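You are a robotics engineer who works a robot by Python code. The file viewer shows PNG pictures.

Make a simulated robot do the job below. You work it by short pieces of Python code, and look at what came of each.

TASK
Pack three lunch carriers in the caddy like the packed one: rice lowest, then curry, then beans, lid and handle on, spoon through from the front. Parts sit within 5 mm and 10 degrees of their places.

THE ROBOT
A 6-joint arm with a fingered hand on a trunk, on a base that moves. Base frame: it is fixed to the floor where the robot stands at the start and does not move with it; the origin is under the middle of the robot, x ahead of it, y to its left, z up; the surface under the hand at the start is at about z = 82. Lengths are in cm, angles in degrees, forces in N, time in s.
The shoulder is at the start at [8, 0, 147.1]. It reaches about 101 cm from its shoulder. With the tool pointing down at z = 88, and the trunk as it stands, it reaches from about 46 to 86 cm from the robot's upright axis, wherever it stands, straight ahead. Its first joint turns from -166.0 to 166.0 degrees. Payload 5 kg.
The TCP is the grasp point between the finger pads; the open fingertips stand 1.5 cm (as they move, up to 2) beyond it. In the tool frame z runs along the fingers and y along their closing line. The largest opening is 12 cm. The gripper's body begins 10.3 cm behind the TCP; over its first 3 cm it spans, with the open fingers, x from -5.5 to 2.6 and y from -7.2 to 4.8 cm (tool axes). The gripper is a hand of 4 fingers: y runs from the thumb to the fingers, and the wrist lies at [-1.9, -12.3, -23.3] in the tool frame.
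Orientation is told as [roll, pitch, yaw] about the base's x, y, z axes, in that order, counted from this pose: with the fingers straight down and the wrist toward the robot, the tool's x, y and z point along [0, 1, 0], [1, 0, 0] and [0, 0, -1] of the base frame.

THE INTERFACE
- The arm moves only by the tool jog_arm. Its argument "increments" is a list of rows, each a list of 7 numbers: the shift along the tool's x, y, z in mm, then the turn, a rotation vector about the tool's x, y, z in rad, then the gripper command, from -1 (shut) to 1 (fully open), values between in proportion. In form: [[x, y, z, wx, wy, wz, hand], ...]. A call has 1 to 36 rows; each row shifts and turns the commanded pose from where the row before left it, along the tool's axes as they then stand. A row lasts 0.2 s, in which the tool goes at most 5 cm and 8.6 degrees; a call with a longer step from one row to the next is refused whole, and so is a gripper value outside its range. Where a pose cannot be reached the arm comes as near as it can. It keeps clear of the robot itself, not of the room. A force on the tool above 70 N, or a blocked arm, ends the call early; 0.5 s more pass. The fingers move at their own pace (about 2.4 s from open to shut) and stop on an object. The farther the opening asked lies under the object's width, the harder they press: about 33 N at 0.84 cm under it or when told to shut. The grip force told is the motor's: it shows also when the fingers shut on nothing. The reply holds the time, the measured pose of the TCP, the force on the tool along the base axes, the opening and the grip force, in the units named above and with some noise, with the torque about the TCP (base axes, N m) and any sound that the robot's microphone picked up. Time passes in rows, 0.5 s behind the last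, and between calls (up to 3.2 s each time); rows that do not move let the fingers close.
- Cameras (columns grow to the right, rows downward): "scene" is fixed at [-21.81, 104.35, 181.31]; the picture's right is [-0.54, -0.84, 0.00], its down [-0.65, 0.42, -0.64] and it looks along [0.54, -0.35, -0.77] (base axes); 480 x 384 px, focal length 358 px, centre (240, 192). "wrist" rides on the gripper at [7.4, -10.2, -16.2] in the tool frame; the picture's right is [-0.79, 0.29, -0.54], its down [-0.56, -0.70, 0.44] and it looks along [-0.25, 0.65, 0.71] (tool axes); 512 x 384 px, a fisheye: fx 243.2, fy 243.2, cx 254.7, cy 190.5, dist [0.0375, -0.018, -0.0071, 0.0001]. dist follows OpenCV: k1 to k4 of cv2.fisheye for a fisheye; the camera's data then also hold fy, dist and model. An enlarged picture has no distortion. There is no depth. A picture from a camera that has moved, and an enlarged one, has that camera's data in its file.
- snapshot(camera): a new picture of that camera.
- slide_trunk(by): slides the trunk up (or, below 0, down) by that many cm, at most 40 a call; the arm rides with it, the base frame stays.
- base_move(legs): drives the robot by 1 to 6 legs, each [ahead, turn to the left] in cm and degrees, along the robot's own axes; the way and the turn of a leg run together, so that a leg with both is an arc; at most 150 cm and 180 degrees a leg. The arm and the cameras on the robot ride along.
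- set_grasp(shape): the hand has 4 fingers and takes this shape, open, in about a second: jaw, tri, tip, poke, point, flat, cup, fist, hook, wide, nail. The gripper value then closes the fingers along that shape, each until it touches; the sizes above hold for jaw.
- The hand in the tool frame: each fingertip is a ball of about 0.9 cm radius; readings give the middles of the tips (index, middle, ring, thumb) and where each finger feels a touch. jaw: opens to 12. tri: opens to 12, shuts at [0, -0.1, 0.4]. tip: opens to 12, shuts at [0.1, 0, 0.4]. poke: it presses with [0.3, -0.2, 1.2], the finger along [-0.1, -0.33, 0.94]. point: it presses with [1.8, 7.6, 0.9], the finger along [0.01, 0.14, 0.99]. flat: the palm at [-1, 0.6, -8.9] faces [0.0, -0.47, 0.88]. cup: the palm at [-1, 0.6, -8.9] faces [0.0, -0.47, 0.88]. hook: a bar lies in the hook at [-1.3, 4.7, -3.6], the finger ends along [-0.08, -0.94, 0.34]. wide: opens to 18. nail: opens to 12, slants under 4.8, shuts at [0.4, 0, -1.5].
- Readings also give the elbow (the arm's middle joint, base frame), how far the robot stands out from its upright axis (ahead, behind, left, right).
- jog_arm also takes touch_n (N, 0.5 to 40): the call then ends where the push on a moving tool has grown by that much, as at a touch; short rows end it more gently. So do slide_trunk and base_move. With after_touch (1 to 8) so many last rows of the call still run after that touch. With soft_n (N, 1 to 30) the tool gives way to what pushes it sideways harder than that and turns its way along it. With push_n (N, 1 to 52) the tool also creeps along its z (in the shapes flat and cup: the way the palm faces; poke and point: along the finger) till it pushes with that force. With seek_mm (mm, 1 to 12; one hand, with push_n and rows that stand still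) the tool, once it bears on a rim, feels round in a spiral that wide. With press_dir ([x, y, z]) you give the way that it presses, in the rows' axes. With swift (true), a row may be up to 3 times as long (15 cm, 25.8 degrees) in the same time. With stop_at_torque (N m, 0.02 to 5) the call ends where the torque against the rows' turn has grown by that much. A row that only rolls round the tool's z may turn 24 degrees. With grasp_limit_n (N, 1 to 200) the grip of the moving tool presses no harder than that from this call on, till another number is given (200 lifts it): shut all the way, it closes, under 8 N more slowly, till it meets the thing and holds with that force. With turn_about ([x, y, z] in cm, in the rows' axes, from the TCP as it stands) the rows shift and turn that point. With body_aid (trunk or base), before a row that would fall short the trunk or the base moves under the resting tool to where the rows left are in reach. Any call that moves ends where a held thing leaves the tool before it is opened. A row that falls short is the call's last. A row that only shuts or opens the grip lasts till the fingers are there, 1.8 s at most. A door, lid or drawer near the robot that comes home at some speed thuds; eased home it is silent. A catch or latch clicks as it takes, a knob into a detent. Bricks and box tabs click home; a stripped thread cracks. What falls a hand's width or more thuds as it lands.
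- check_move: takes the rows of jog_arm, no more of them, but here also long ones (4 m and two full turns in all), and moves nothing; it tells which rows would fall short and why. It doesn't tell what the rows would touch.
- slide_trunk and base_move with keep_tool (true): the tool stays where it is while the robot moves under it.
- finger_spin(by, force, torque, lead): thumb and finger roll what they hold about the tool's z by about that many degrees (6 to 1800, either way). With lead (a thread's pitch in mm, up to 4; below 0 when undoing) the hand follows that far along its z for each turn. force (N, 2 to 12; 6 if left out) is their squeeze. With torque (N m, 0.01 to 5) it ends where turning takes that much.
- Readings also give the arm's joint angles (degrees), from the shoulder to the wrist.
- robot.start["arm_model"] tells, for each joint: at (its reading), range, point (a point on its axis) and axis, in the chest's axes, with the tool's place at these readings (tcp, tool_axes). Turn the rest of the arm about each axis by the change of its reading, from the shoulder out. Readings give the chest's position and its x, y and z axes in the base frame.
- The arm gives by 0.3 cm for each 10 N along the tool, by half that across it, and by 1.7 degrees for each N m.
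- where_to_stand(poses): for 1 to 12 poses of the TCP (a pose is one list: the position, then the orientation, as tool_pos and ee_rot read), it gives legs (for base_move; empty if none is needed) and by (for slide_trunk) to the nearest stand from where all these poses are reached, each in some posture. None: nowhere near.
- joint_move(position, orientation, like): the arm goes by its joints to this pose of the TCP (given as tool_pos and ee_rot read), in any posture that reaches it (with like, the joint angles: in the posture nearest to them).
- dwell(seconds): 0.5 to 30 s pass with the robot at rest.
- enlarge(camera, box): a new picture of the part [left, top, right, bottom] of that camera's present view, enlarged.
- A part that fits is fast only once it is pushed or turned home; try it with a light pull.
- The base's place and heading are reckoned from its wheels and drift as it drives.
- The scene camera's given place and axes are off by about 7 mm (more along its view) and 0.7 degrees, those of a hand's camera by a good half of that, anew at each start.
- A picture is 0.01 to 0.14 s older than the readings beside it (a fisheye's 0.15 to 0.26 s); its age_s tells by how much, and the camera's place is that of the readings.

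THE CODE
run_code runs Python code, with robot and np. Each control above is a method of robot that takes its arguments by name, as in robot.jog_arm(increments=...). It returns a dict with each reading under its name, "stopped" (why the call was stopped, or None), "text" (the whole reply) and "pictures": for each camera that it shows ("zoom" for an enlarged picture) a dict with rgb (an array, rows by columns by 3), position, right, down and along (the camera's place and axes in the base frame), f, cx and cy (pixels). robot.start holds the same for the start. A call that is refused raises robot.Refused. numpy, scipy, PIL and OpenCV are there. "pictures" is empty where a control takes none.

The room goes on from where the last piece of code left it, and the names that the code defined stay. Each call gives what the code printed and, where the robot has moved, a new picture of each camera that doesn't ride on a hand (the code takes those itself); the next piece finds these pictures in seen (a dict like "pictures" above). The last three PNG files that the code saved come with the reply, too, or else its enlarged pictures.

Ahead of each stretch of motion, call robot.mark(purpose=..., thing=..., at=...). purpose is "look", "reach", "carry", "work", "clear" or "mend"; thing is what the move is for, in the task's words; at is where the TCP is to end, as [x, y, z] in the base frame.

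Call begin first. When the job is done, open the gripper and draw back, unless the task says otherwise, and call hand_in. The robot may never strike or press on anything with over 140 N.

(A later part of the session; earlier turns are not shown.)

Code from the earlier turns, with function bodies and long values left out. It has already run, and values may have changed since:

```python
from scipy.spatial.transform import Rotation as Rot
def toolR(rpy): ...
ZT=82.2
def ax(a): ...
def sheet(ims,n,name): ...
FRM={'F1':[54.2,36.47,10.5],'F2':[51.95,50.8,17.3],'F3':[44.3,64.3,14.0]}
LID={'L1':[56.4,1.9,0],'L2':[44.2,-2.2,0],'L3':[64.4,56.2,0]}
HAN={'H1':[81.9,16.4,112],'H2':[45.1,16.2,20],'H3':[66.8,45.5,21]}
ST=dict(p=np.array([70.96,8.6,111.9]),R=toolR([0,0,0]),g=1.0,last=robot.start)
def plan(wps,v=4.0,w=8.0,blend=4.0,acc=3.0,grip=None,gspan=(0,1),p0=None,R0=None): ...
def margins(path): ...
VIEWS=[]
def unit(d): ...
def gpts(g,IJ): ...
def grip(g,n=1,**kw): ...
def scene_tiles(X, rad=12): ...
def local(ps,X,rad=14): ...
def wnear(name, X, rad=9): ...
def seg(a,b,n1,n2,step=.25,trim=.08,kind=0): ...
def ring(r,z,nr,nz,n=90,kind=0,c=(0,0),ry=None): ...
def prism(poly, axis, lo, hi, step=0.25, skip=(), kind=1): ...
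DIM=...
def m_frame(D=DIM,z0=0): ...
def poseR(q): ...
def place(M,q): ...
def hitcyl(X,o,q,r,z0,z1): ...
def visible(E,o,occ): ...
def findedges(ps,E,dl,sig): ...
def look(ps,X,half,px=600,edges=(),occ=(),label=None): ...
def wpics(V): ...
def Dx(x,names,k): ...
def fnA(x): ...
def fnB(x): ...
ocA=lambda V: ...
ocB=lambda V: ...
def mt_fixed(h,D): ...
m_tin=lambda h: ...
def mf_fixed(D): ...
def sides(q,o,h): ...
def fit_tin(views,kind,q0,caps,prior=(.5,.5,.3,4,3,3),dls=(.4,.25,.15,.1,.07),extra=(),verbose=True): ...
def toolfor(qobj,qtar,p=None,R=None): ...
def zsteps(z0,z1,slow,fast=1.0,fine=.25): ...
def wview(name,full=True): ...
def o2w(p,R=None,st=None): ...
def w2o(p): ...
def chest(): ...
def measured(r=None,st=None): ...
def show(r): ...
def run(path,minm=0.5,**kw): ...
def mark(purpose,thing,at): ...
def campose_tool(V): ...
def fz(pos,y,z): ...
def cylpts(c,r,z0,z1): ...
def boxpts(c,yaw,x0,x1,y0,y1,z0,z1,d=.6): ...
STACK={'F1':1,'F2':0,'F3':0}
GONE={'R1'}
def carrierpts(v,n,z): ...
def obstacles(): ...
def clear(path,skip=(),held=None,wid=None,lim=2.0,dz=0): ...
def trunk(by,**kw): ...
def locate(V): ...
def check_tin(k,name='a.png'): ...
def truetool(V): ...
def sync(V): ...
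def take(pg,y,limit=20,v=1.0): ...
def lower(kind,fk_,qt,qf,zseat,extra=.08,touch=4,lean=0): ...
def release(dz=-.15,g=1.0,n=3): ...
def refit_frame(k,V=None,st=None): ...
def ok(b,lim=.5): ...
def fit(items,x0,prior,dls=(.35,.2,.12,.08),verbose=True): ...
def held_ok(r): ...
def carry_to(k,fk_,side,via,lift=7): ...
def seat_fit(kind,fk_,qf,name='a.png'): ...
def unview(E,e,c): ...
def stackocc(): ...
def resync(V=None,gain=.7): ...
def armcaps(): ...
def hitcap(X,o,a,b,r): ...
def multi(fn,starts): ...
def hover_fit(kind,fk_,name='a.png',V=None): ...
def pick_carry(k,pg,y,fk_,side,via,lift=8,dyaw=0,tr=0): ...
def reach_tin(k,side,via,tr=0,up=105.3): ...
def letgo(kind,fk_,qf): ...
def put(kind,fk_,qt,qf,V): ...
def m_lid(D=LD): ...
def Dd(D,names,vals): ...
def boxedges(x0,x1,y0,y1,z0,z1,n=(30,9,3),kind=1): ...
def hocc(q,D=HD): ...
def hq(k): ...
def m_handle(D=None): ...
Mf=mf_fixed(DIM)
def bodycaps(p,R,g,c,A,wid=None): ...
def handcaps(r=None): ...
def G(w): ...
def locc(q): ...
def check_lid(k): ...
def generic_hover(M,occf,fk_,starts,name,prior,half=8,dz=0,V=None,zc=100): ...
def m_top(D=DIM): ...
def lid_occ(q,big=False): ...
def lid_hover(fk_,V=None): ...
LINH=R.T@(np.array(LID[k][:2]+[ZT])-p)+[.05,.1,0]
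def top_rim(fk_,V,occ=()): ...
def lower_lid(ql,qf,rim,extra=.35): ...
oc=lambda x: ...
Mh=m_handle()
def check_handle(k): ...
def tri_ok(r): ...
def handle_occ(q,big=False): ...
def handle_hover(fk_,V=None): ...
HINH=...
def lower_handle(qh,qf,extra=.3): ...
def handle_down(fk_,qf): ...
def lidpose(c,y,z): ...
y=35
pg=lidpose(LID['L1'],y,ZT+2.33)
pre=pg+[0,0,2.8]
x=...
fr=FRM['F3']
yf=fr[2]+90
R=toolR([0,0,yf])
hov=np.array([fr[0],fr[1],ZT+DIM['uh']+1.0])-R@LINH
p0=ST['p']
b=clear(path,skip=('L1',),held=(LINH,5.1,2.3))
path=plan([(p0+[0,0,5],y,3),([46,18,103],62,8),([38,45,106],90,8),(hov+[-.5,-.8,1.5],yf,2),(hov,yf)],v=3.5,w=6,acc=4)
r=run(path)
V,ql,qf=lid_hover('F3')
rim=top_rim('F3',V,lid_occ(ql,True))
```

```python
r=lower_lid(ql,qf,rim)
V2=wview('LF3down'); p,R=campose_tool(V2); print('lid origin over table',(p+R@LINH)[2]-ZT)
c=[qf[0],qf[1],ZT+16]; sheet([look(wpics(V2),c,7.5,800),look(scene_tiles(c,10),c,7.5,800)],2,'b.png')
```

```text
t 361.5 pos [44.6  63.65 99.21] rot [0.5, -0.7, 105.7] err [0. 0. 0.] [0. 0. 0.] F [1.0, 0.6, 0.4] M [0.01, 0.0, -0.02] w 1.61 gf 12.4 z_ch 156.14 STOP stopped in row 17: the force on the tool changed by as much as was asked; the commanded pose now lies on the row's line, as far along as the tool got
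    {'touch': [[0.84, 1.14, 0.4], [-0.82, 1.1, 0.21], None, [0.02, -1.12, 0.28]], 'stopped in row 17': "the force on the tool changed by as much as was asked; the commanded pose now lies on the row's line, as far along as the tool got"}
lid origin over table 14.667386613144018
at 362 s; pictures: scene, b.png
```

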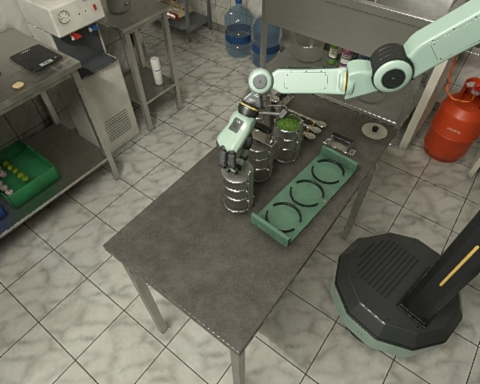

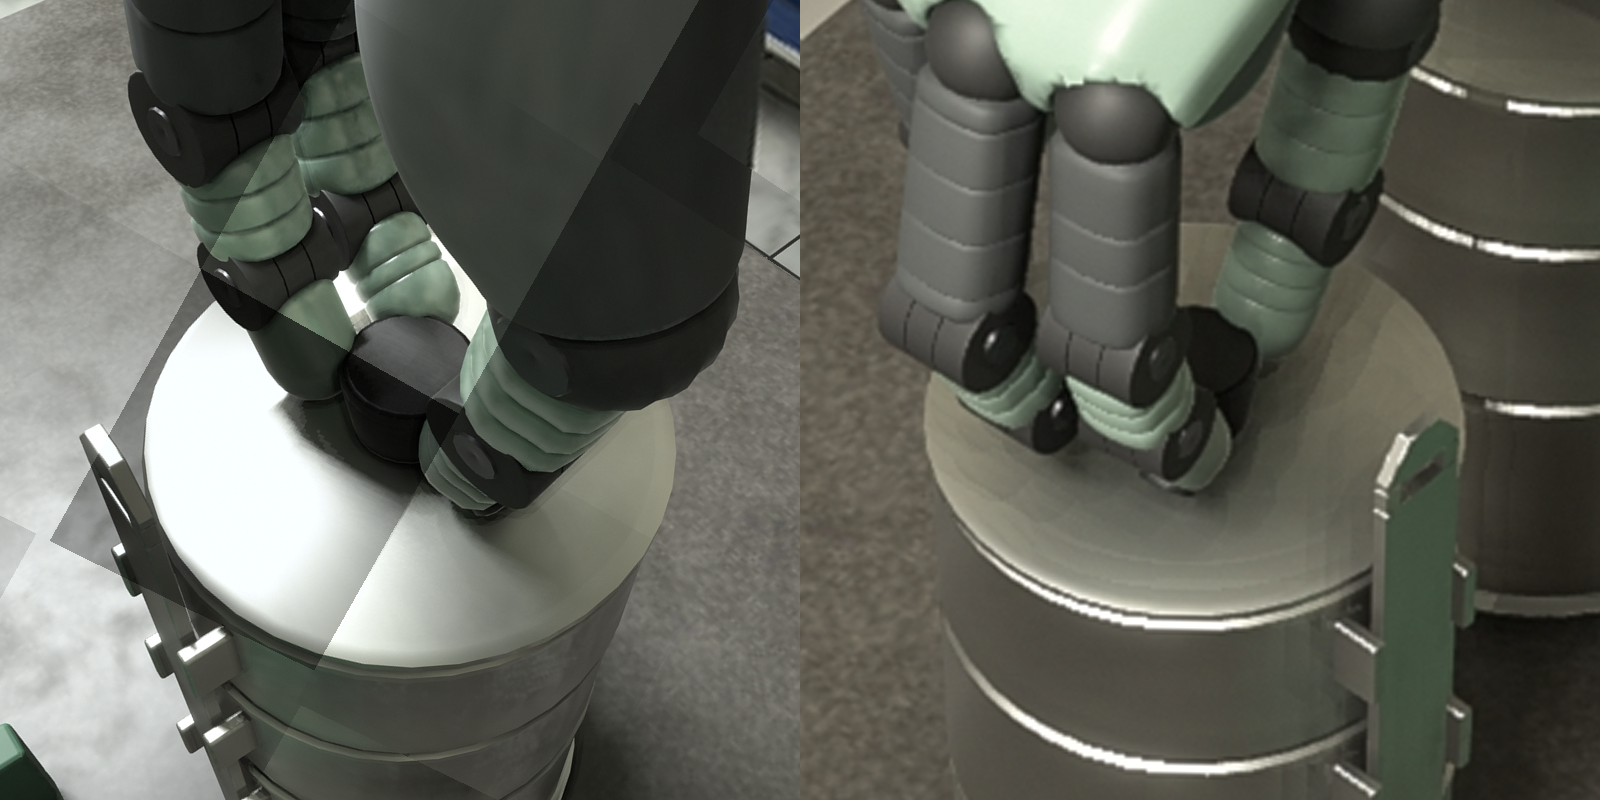

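```python
resync(V2); mark('clear','lid',ST['p']+[0,0,6])
r=grip(G(4.4),3); print(r.get('touch')); STACK['F3']=4
if 'touch' not in r:
    h=HAN['H2']; y=h[2]+90; pg=np.array([h[0],h[1],ZT+4.95]); pre=pg+[0,0,2.8]; p0=ST['p']
    path=plan([(p0+[0,0,6],ST['R'],3),([39,45,106],104,8),(pre+[0,0,6],y,4),(pre,y)],v=4,w=6)
    b=clear(path,skip=('H2',)); print(margins(path)[0].min())
    b2=clear([(pg,toolR([0,0,y]),G(4.4))],skip=('H2',))
```

```text
resync [-0.08  0.05 -0.2 ] [-0.06 -0.06 -0.01]
t 363.3 pos [44.6  63.66 99.16] rot [0.5, -0.7, 105.7] err [ 0.06 -0.03  0.09] [0.04 0.04 0.01] F [0.0, -0.8, -0.1] M [-0.04, 0.0, 0.01] w 4.49 gf 0.1 z_ch 156.15  
    {'mean force': [-0.09, 0.02, 0.5]}
None
rows 19 clearance under 2.0: {('F3', 'finger'): (0.6, 0), ('F3', 'thumb'): (0.5, 0)}
6.841781937042029
rows 1 clearance under 2.0: {}
at 363 s; pictures: scene
```

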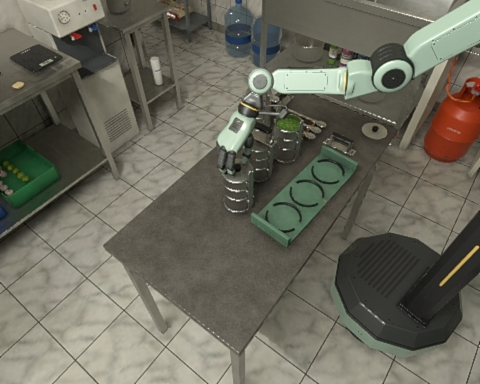

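```python
print(np.round(margins(path)[0]))
mark('reach','handle',pg); r=run(path); x=check_handle('H2'); V=VIEWS[-1]
c=[FRM['F3'][0],FRM['F3'][1],ZT+16]; look(scene_tiles(c,10),c,7.5,700).save('b.png')
```

```text
[24. 29. 38. 34. 29. 26. 23. 20. 18. 16. 15. 13. 11.  9.  7.  7. 10. 13. 14.]
t 367.5 pos [45.53 15.79 89.99] rot [0.2, -0.2, 111.1] err [ 0.21 -0.07  0.21] [0.12 0.26 0.09] F [-0.3, -0.8, -0.3] M [0.01, -0.01, 0.02] w 4.49 gf 0.0 z_ch 156.15  
view H2pre 84 7 [ 0.03  0.12 -0.  ] [ 0.1  -0.1  -0.09]
fit [45.31, 15.87, 20.43] n=97 med=0.010 in=0.91; n=176 med=0.012 in=0.84;
moved [-0.01  0.01 -0.06] tool [ 0.14 -0.01  0.08]
at 368 s; pictures: scene, a.png, b.png
```

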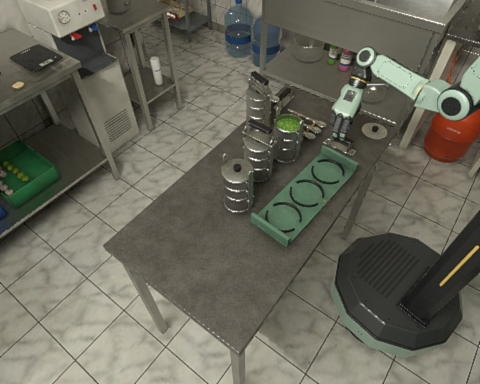

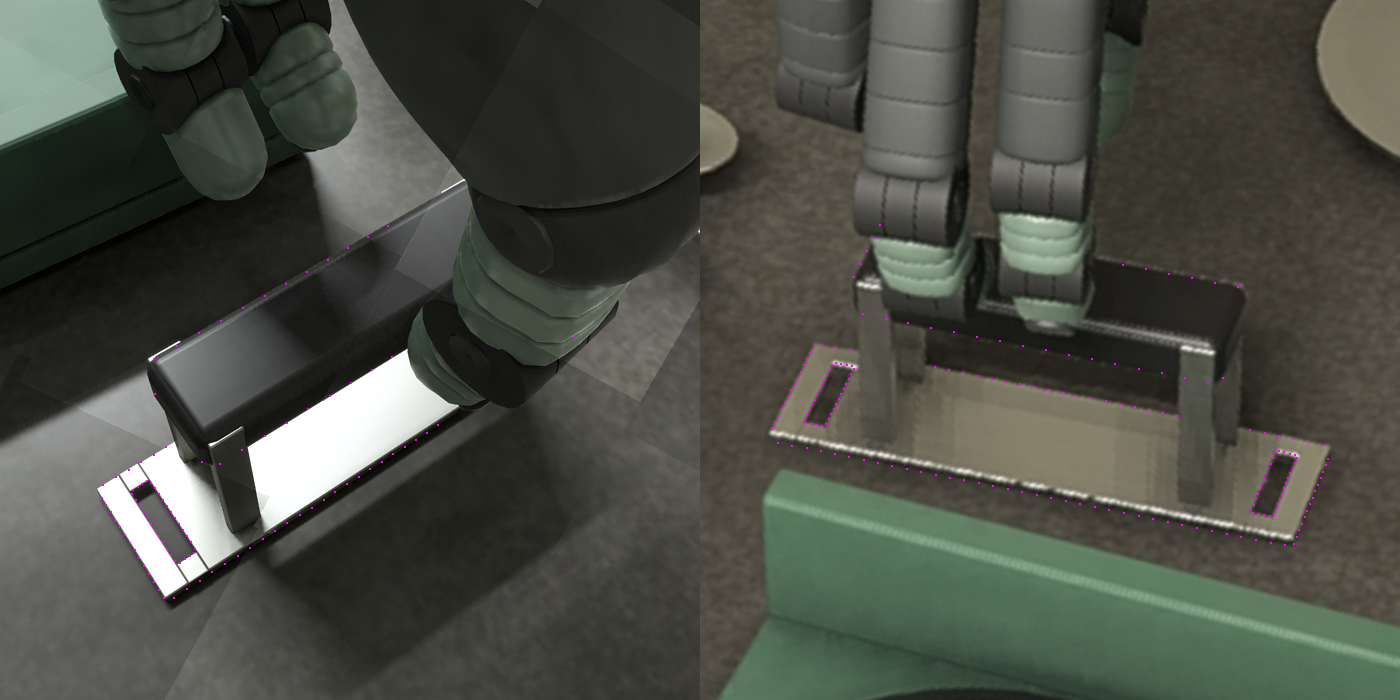

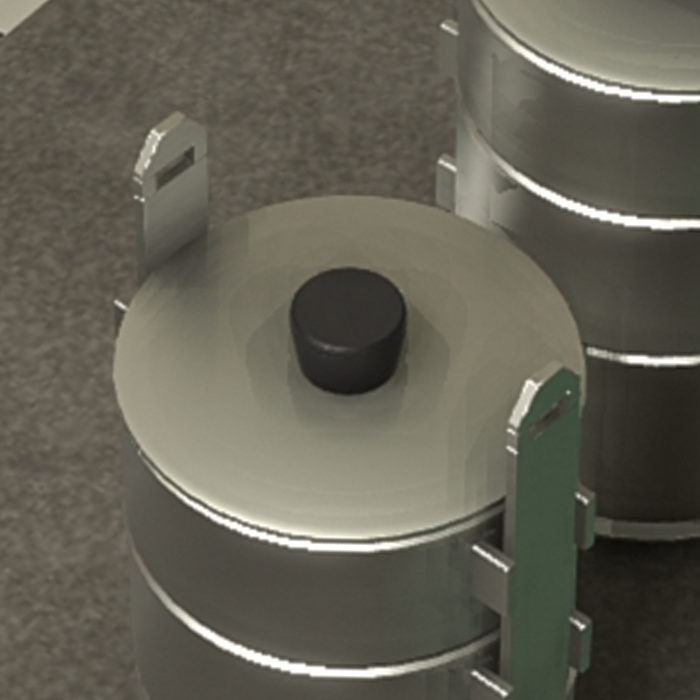

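```python
ST['p']=ST['p']+np.array([.14,0,.08]); y=x[2]+90
r=take(np.array([x[0],x[1],ZT+4.95]),y,limit=15,v=.7); print(tri_ok(r))
FRM['F3']=[qf[0],qf[1],qf[3]]; fr=FRM['F3']; yf=fr[2]+90; R=toolR([0,0,yf]); hov=np.array([fr[0],fr[1],ZT+DIM['uh']+.7])-R@HINH
p0=ST['p']
path=plan([(p0+[0,0,6],y,3),([40,32,101],104,8),([37,52,107.5],104,8),(hov+[-.5,-.8,1.5],yf,2),(hov,yf)],v=3.5,w=6,acc=4)
b=clear(path,skip=('H2',),held=(HINH,6.5,5)); print(np.round(margins(path)[0]))
```

```text
t 369.3 pos [45.4  15.81 87.09] rot [0.2, -0.2, 111.1] err [ 0.09 -0.06  0.11] [0.12 0.26 0.15] F [-0.7, 0.0, 0.5] M [0.01, 0.02, 0.05] w 4.49 gf 0.0 z_ch 156.15  
t 371.4 pos [45.39 15.8  87.09] rot [0.2, -0.2, 111.1] err [ 0.08 -0.07  0.11] [0.12 0.26 0.15] F [0.8, -0.1, -0.5] M [0.0, 0.05, -0.01] w 1.78 gf 15.0 z_ch 156.15  
    {'mean force': [0.03, 0.16, 0.33], 'touch': [[1.23, 0.76, 0.58], [-1.16, 0.9, 0.44], None, [0.03, -1.59, 0.25]]}
[[1.21, 1.44, 0.51], [-1.25, 1.57, 0.32], [-3.25, -0.78, -7.39], [-0.08, -2.36, 0.36]]
True
rows 21 clearance under 2.0: {('caddy', 'held'): (0.1, 2), ('F3', 'held'): (0.7, 20)}
[17. 15. 12. 10. 11. 12. 14. 15. 17. 18. 19. 20. 21. 22. 24. 26. 28. 31. 34. 37. 37.]
at 371 s; pictures: scene
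```

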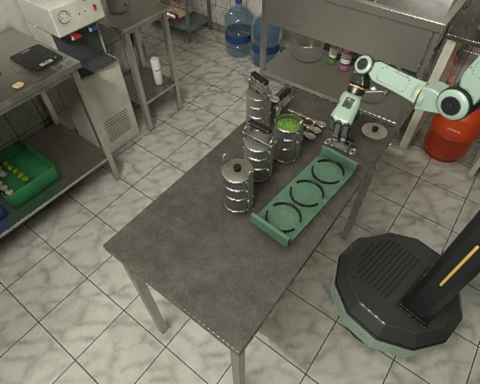

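```python
GONE.add('H2')
path=plan([(p0+[0,0,9],y,3),([40,32,102.5],104,8),([37,52,107.5],104,8),(hov+[-.5,-.8,1.5],yf,2),(hov,yf)],v=3.5,w=6,acc=4)
b=clear(path,skip=('H2',),held=(HINH,6.5,5))
mark('carry','handle',[fr[0],fr[1],ZT+22.05]); r=run(path); print(tri_ok(r))
V,qh,qf=handle_hover('F3')
```

```text
rows 22 clearance under 2.0: {('caddy', 'held'): (0.2, 2), ('F3', 'held'): (0.7, 21)}
t 376.3 pos [ 44.05  63.8  106.9 ] rot [0.4, -0.1, 106.8] err [-0.21 -0.08  0.08] [-0.01  0.41  0.32] F [-0.2, -0.2, -0.1] M [0.04, 0.0, -0.01] w 1.63 gf 15.1 z_ch 156.15  
    {'touch': [[1.19, 0.75, 0.45], [-1.12, 0.95, 0.43], None, [-0.03, -1.61, 0.4]]}
True
   77.0 [44.19, 63.45, 102.16, 18.24, -6.39, -3.28] [[80.0, 0.01, 0.96]]
   51.0 [44.03, 63.96, 102.13, 17.49, 0.2, -1.02] [[62.0, 0.01, 0.82]]
   50.0 [44.09, 63.78, 102.0, 16.36, -1.87, -1.17] [[63.0, 0.02, 0.79]]
fit [44.17, 63.47, 102.12, 18.55, -4.9, -2.71, 44.33, 63.93, 15.72, -0.04, 0.2, 0.01, 0.08, -0.01, 0.04] n=78 med=0.010 in=0.95; n=98 med=0.027 in=0.70; n=156 med=0.008 in=0.92; n=184 med=0.016 in=0.76; n=45 med=0.005 in=0.96; n=74 med=0.011 in=0.82;
frame moved [-0.03  0.03] -0.2351639240632366 off (along, right) [-0.27  0.4 ] in hand [-0.09 -0.44  4.74] true-cmd [-0.25 -0.01  0.04]
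at 376 s; pictures: scene, a.png
```

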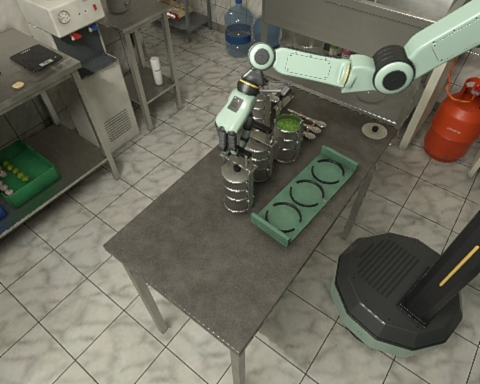

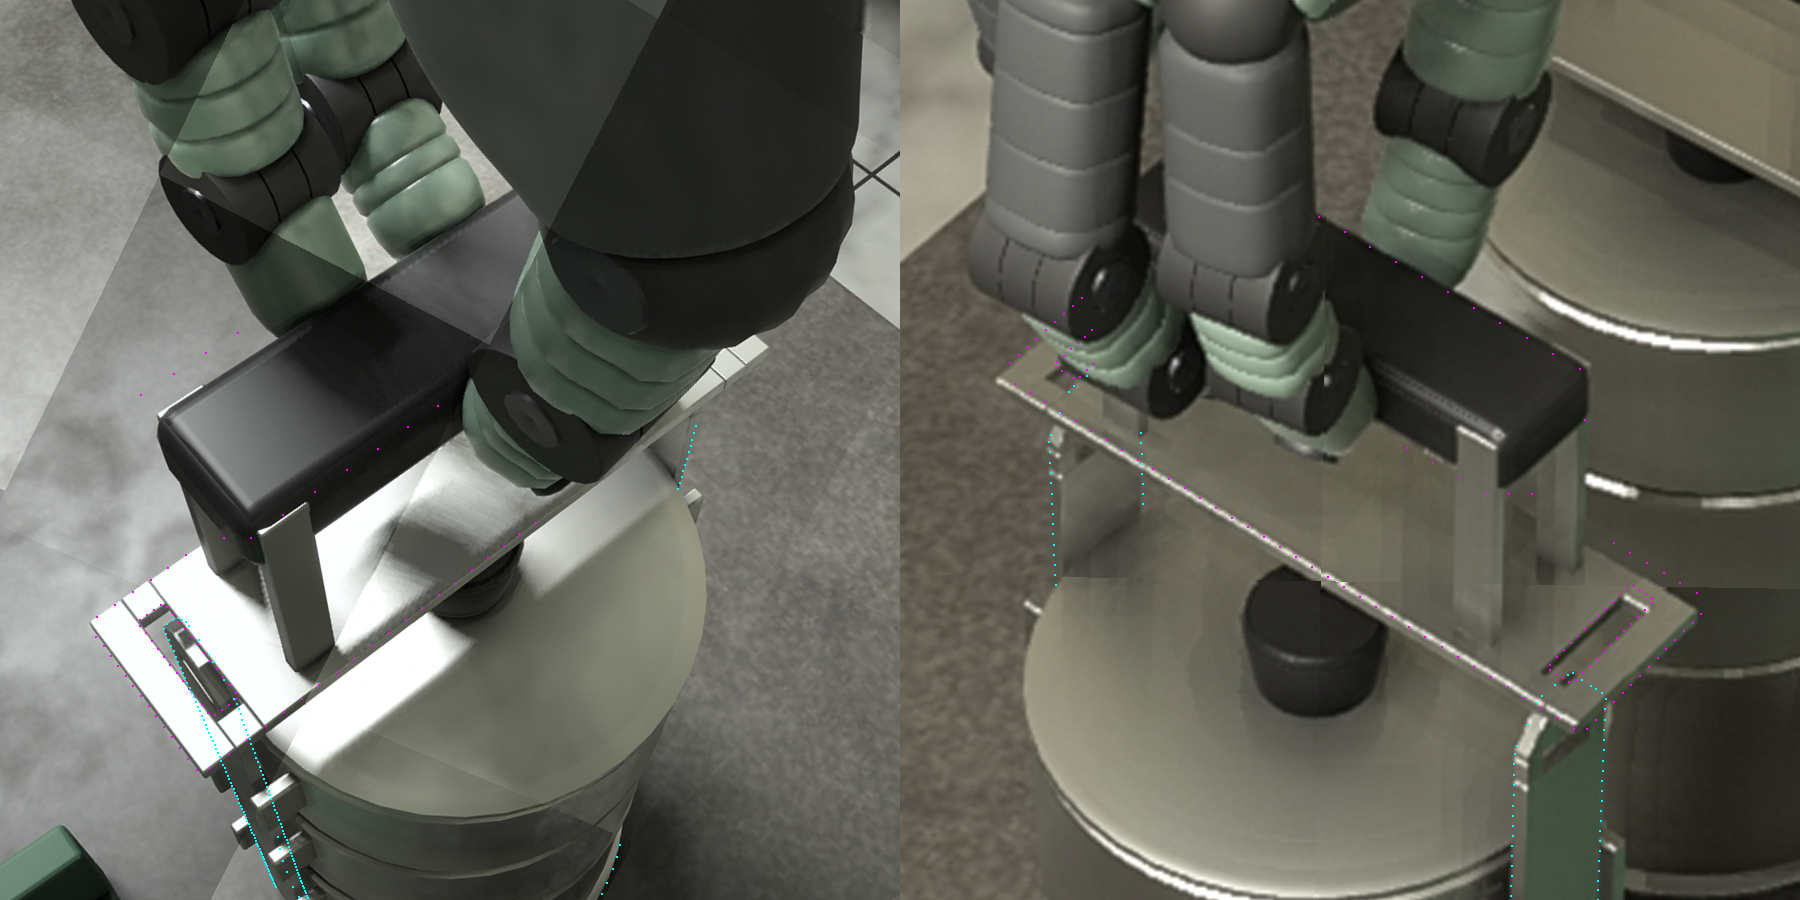

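```python
def handle_refit(fk_,V,qf,rolls=(-18,-15,-12,-9,-6,-3,0,3,6,9),ys=(-.4,-.2,0)):
    p,R=truetool(V); wp=wpics(V); st=scene_tiles([qf[0],qf[1],103],10); caps=handcaps(); ac=armcaps(); starts=[]
    yw=np.degrees(np.arctan2(-R[1,0],-R[0,0]))
    for rx in rolls:
        for yy in ys:
            A=Rot.from_rotvec(np.radians(R[:,0]*rx)).as_matrix(); bar=p+R@(np.array([-.09,yy,.33])); c=bar+A@R@[0,0,4.5]; t=R[:,0]*rx
            starts.append([c[0],c[1],c[2],yw+1,t[0],t[1]])
    its=[(wp,lambda x:place(Mh,x),lambda x:caps+handle_occ(x),1),(st,lambda x:place(Mh,x),lambda x:caps+handle_occ(x)+ac,.7)]
    q=multi(lambda q:fit(its,q,[.3,.3,.2,2,3,3],dls=(.3,.22,.15,.1,.07),verbose=False),starts)
    sheet([look(ps,q[:3]+[0,0,1],7.5,900,[place(Mh,q),place(Mf,qf)],caps+handle_occ(q)+stackocc()) for ps in(wp,st)],2,'a.png')
    u,rr=ax(qf[3]); d=q[:3]-qf[:3]; print('off (along, right)',np.array([d@u,d@rr]),'in hand',R.T@(q[:3]-p),'tilt tool',R.T@[q[4],q[5],0],'yaw',q[3]-yw); return q
qh=handle_refit('F3',V,qf)
```

```text
174.0 [44.18, 63.45, 102.01, 18.8, 0.07, 0.03] [[88.0, 0.01, 0.98], [97.0, 0.01, 0.91]]
   161.0 [44.2, 63.48, 101.95, 18.48, 0.16, -0.36] [[87.0, 0.01, 0.99], [105.0, 0.02, 0.71]]
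   160.0 [44.14, 63.6, 101.97, 18.63, 1.83, 0.61] [[78.0, 0.01, 0.91], [115.0, 0.02, 0.77]]
off (along, right) [-0.27  0.43] in hand [-0.09 -0.46  4.85] tilt tool [-0.08  0.01 -0.  ] yaw 2.5356114000741954
at 376 s; pictures: a.png
```

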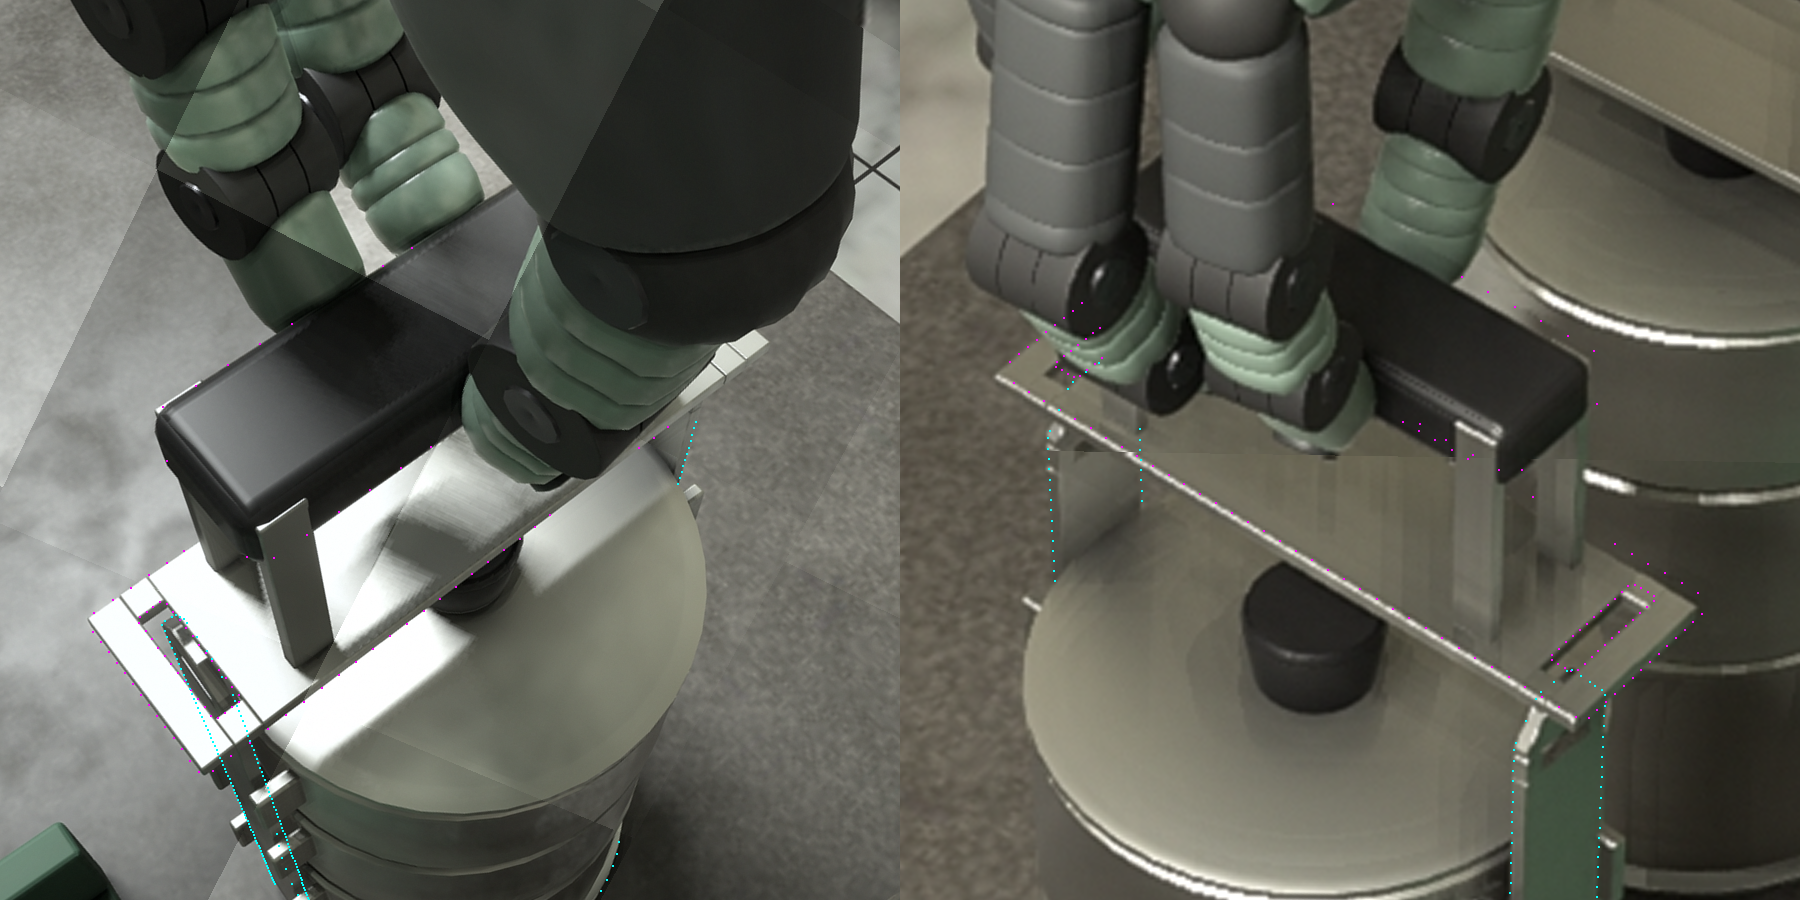

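```python
wp=wpics(V); st=scene_tiles([qf[0],qf[1],103],10); caps=handcaps(); ac=armcaps(); d=unit(qh[:3]-wp[0]['position']); print(d)
its=[(wp,lambda x:place(Mh,x),lambda x:caps+handle_occ(x),1),(st,lambda x:place(Mh,x),lambda x:caps+handle_occ(x)+ac,.7)]
res=[]
for s_ in (0,.1,.15,.2,.25,.3,.4):
    q=fit(its,qh+np.r_[d*s_,0,0,0],[.3,.3,.2,2,3,3],dls=(.12,.1,.07),verbose=True); res.append(q)
q=res[4]
sheet([look(ps,q[:3]+[0,0,1],7.5,900,[place(Mh,q),place(Mf,qf)],caps+handle_occ(q)+stackocc()) for ps in(wp,st)],2,'a.png')
```

```text
[ 0.18  0.47 -0.87]
fit [44.18, 63.45, 102.01, 18.8, 0.1, 0.03] n=88 med=0.010 in=0.98; n=96 med=0.009 in=0.91;
fit [44.2, 63.5, 101.91, 18.78, 0.17, 0.11] n=85 med=0.007 in=0.94; n=100 med=0.008 in=0.83;
fit [44.2, 63.5, 101.91, 18.78, 0.15, 0.13] n=85 med=0.008 in=0.98; n=100 med=0.009 in=0.85;
fit [44.22, 63.51, 101.9, 18.75, 0.3, 0.06] n=87 med=0.009 in=0.89; n=102 med=0.009 in=0.90;
fit [44.23, 63.56, 101.77, 18.76, -0.03, 0.25] n=85 med=0.011 in=0.88; n=109 med=0.018 in=0.79;
fit [44.23, 63.56, 101.77, 18.74, -0.1, 0.33] n=85 med=0.009 in=0.89; n=106 med=0.021 in=0.80;
fit [44.23, 63.56, 101.76, 18.72, -0.13, 0.44] n=86 med=0.011 in=0.87; n=106 med=0.020 in=0.78;
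at 376 s; pictures: a.png
```

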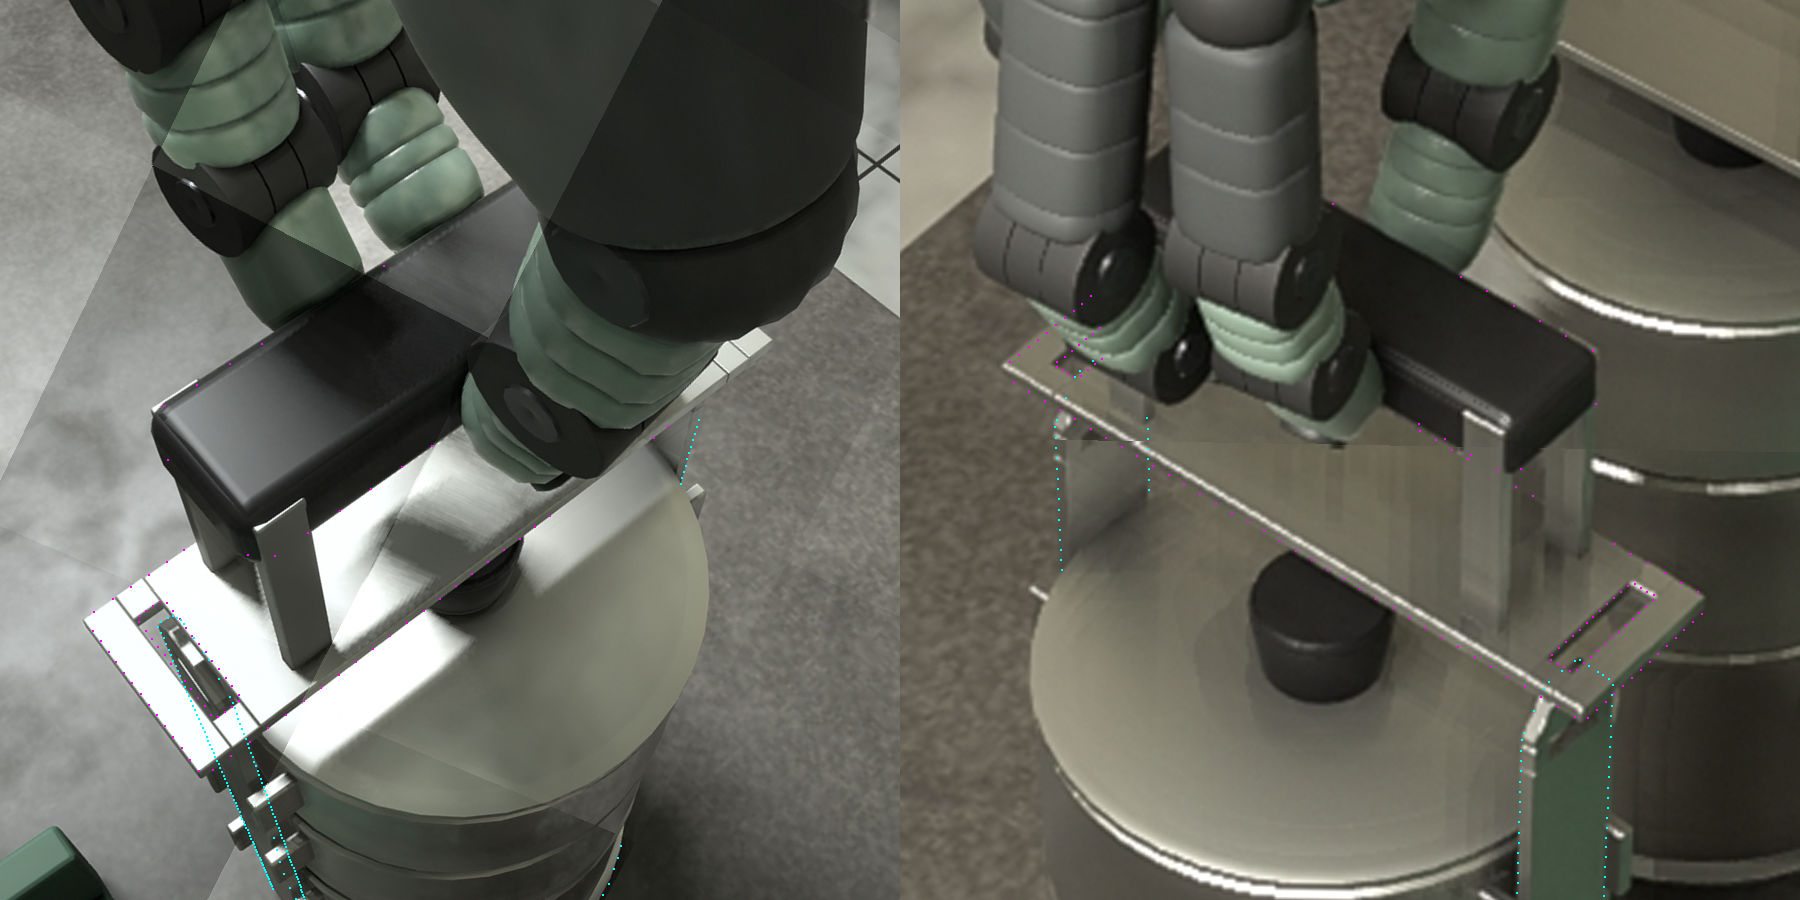

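```python
qh=(res[3]+res[4])/2; p,R=truetool(V); HINH_now=R.T@(qh[:3]-p); print(HINH_now)
p1,R1=toolfor(qh,[qf[0],qf[1],ZT+DIM['uh']+.35,qf[3],0,0])
r=run(plan([(p1,R1)],v=.3,w=1.0,acc=1.0),touch_n=3)
def handle_again(fk_,qexp,V=None):
    V=V or wview('H'+fk_+'again')
    return generic_hover(Mh,handle_occ,fk_,[qexp],'',np.array([.15,.15,.1,1,1.5,1.5]),V=V,half=7.5,dz=1)
V,qh2,qf2=handle_again('F3',[qf[0],qf[1],ZT+DIM['uh']+.35,qf[3],0,0])
```

```text
[-0.16 -0.39  5.03]
t 377.7 pos [ 44.32  64.18 106.67] rot [0.3, 0.3, 103.7] err [-0.06 -0.1   0.04] [-0.22  0.37  0.25] F [-0.6, 1.5, -0.3] M [0.03, -0.02, -0.01] w 1.63 gf 14.9 z_ch 156.15  
    {'touch': [[1.24, 0.8, 0.5], [-1.1, 0.91, 0.48], None, [0.01, -1.57, 0.36]]}
   80.0 [44.32, 63.88, 101.64, 15.81, -0.16, -0.33] [[83.0, 0.01, 0.96]]
fit [44.41, 63.89, 101.61, 15.73, -0.23, -0.48, 44.39, 63.87, 15.49, -0.09, 0.08, -0.03, 0.11, 0.03, 0.0] n=86 med=0.009 in=0.97; n=99 med=0.006 in=0.84; n=152 med=0.010 in=0.89; n=173 med=0.018 in=0.72; n=45 med=0.019 in=0.82; n=58 med=0.015 in=0.84;
frame moved [ 0.04 -0.04] -0.46872846071675234 off (along, right) [ 0.02 -0.02] in hand [-0.09 -0.42  4.96] true-cmd [-0.13  0.02 -0.06]
at 378 s; pictures: scene, a.png
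```

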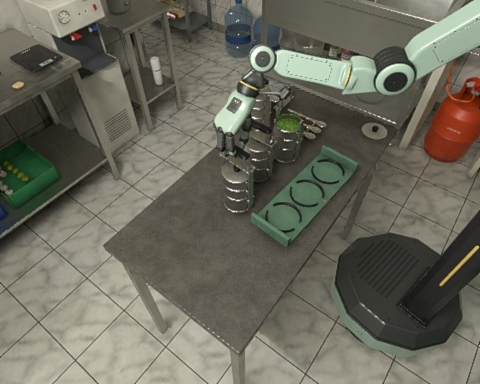

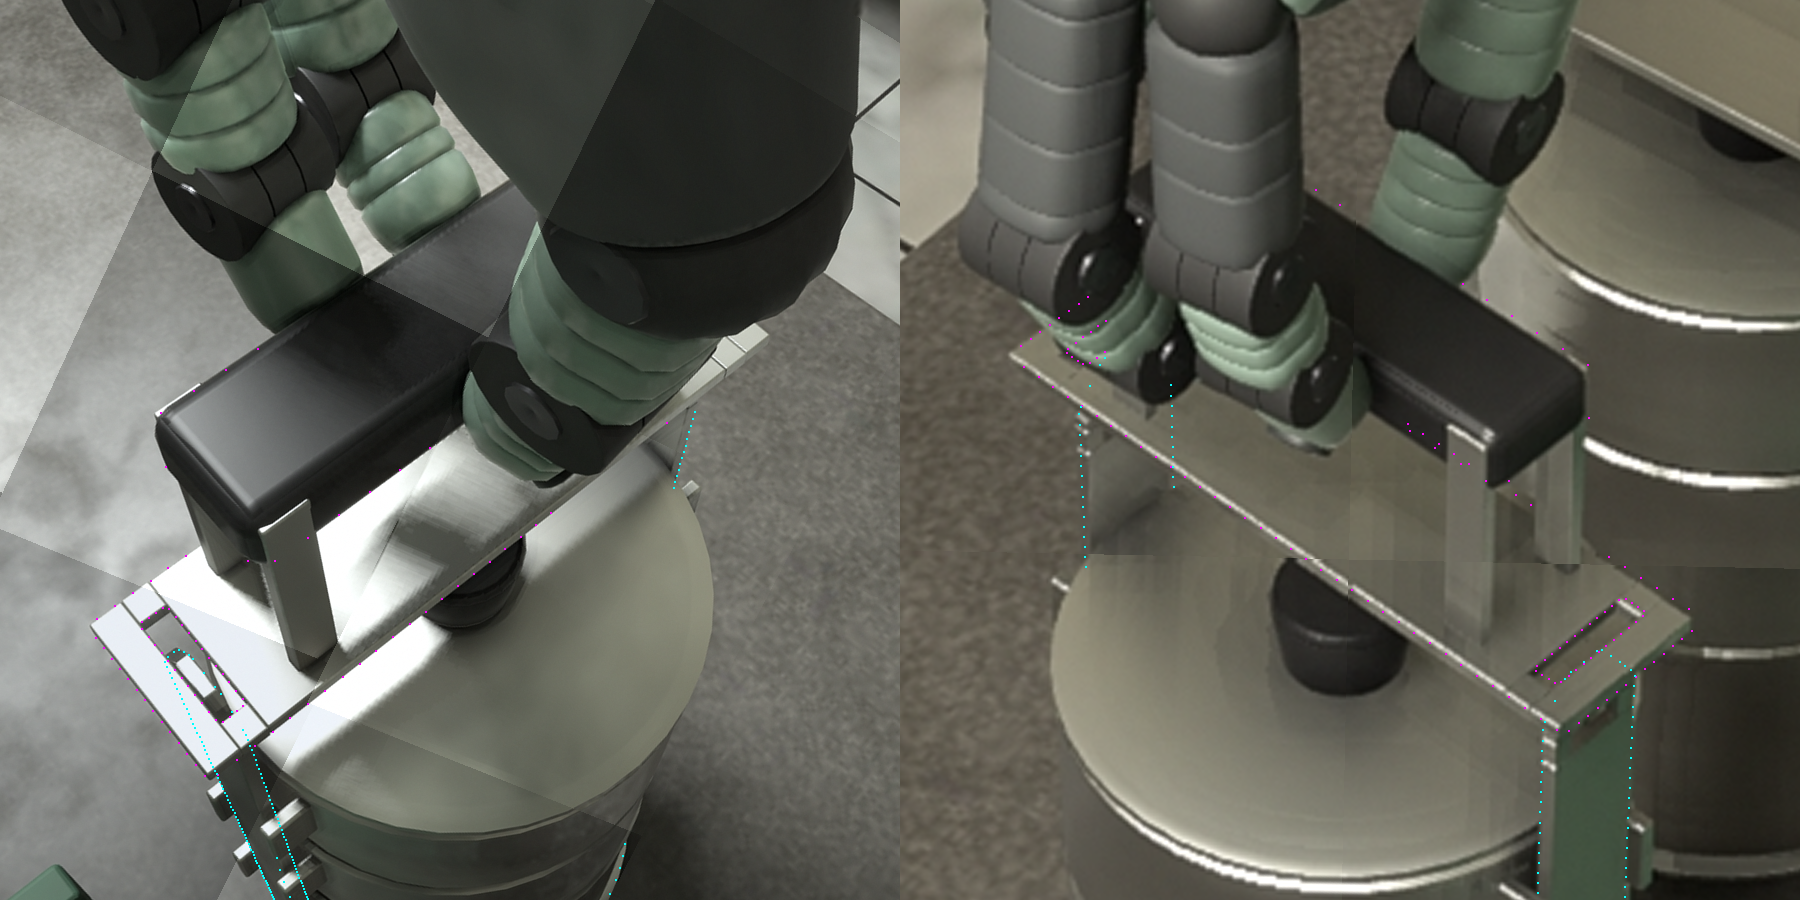

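```python
HINH=np.array([-.09,-.4,5.0]); r=lower_handle(qh2,qf2,extra=.3); V2=handle_down('F3',qf2)
```

```text
t 381.6 pos [ 44.2   64.16 104.3 ] rot [0.6, -0.2, 103.7] err [0. 0. 0.] [0. 0. 0.] F [-0.4, 0.2, 0.7] M [0.01, 0.0, 0.02] w 1.63 gf 15.4 z_ch 156.14 STOP stopped in row 16: the force on the tool changed by as much as was asked; the commanded pose now lies on the row's line, as far along as the tool got
    {'touch': [[1.27, 0.8, 0.51], [-1.12, 0.92, 0.6], None, [0.0, -1.62, 0.47]], 'stopped in row 16': "the force on the tool changed by as much as was asked; the commanded pose now lies on the row's line, as far along as the tool got"}
plate bottom over table 17.235214049828443
at 382 s; pictures: scene, b.png
```

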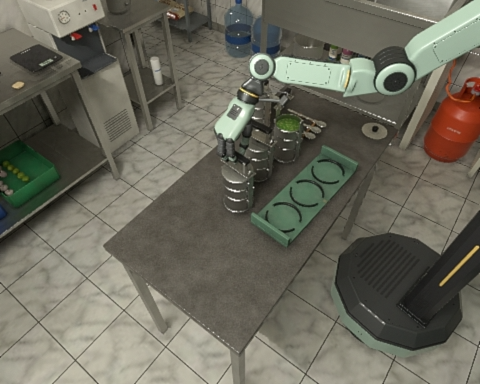

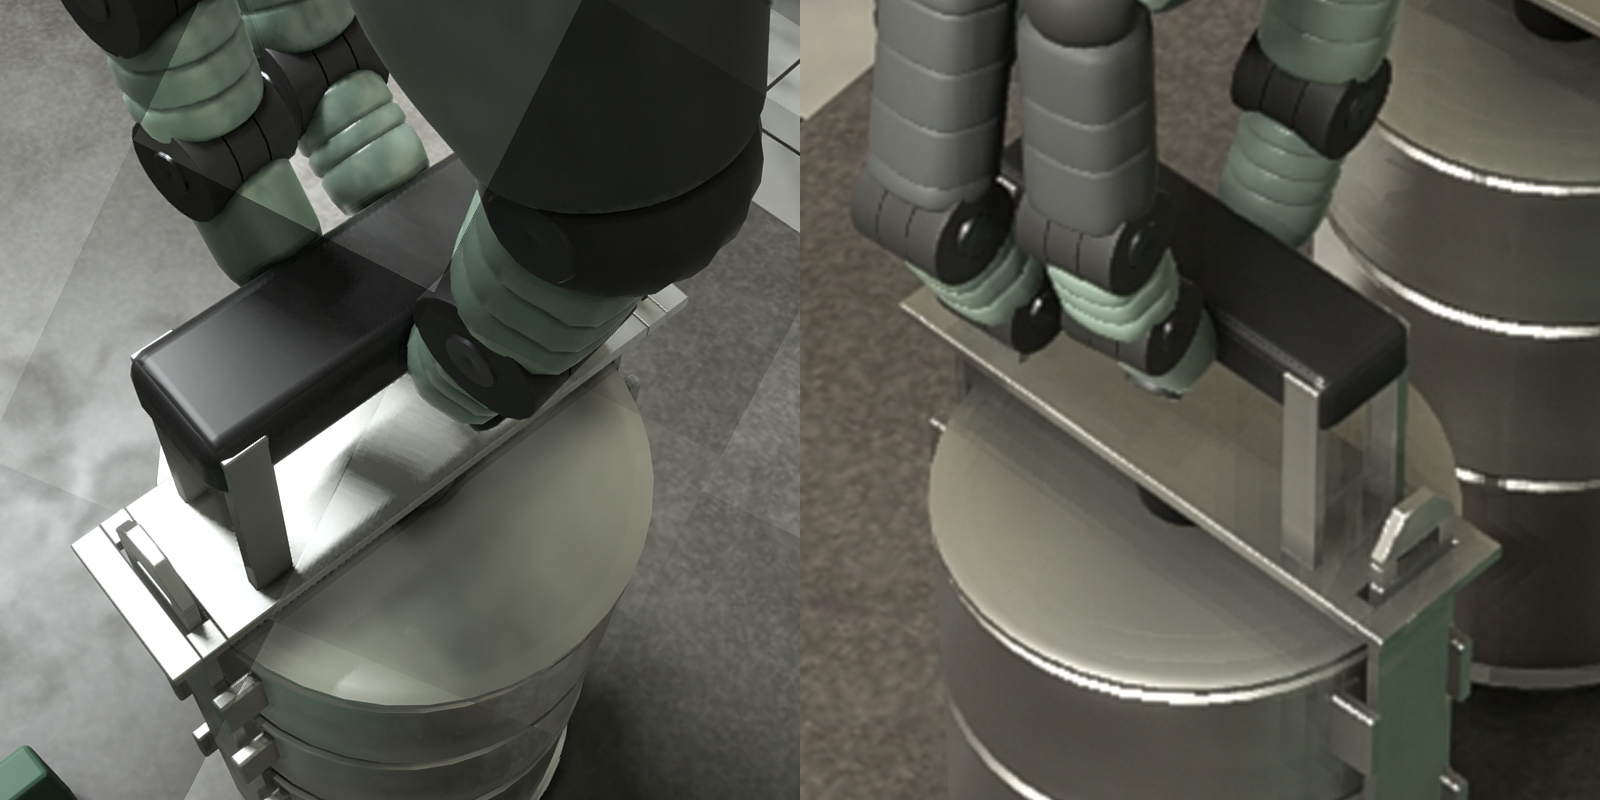

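```python
resync(V2); mark('clear','handle',ST['p']+[0,0,4])
r=grip(G(4.7),3); print(r.get('touch')); STACK['F3']=5; FRM['F3']=[qf2[0],qf2[1],qf2[3]]
if 'touch' not in r:
    y=35; pg=lidpose(LID['L2'],y,ZT+2.33); pre=pg+[0,0,2.8]; p0=ST['p']
    path=plan([(p0+[0,0,4.5],ST['R'],2),([38,48,109],88,8),([42,8,100],45,8),(pre+[0,0,4],y,3),(pre,y)],v=4,w=6)
    b=clear(path,skip=('L2',)); print(np.round(margins(path)[0]))
    if ok(b,.3):
        mark('reach','lid',pg); r=run(path); x=check_lid('L2'); V=VIEWS[-1]
        c=[FRM['F3'][0],FRM['F3'][1],ZT+18]; look(scene_tiles(c,10),c,7.5,700).save('b.png')
```

```text
resync [ 0.02  0.09 -0.04] [-0.12 -0.19 -0.08]
t 383.6 pos [ 44.2   64.17 104.29] rot [0.6, -0.2, 103.7] err [-0.01 -0.05  0.02] [0.08 0.14 0.05] F [-0.7, 0.5, -0.1] M [-0.03, -0.02, -0.03] w 4.7 gf 0.0 z_ch 156.15  
    {'mean force': [0.1, -0.02, 0.44]}
None
rows 23 clearance under 2.0: {('F3', 'finger'): (1.3, 0), ('F3', 'thumb'): (0.5, 0)}
[35. 38. 33. 30. 27. 25. 23. 24. 24. 25. 23. 21. 20. 20. 20. 20. 22. 26. 31. 36. 39. 42. 43.]
t 387.5 pos [ 41.68  10.82 100.19] rot [0.5, 0.1, 47.7] err [-2.65 13.19 13.03] [ 0.31  0.4  12.17] F [0.6, 0.6, -0.5] M [-0.03, -0.01, 0.0] w 4.7 gf 0.1 z_ch 156.15  
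    {'out of reach, approached as far as the arm can': "row 17 (row 17: the arm would meet the robot's body; short by 2.4 cm and 3.0 degrees)"}
view L2pre 71 11 [ 0.33 -0.09  0.06] [-0.07 -0.08  0.01]
fit [44.45, -2.29] n=121 med=0.010 in=0.99; n=126 med=0.010 in=1.00;
moved [ 0. -0.] tool [-2.77 13.3  13.16]
at 387 s; pictures: scene, a.png, b.png
```

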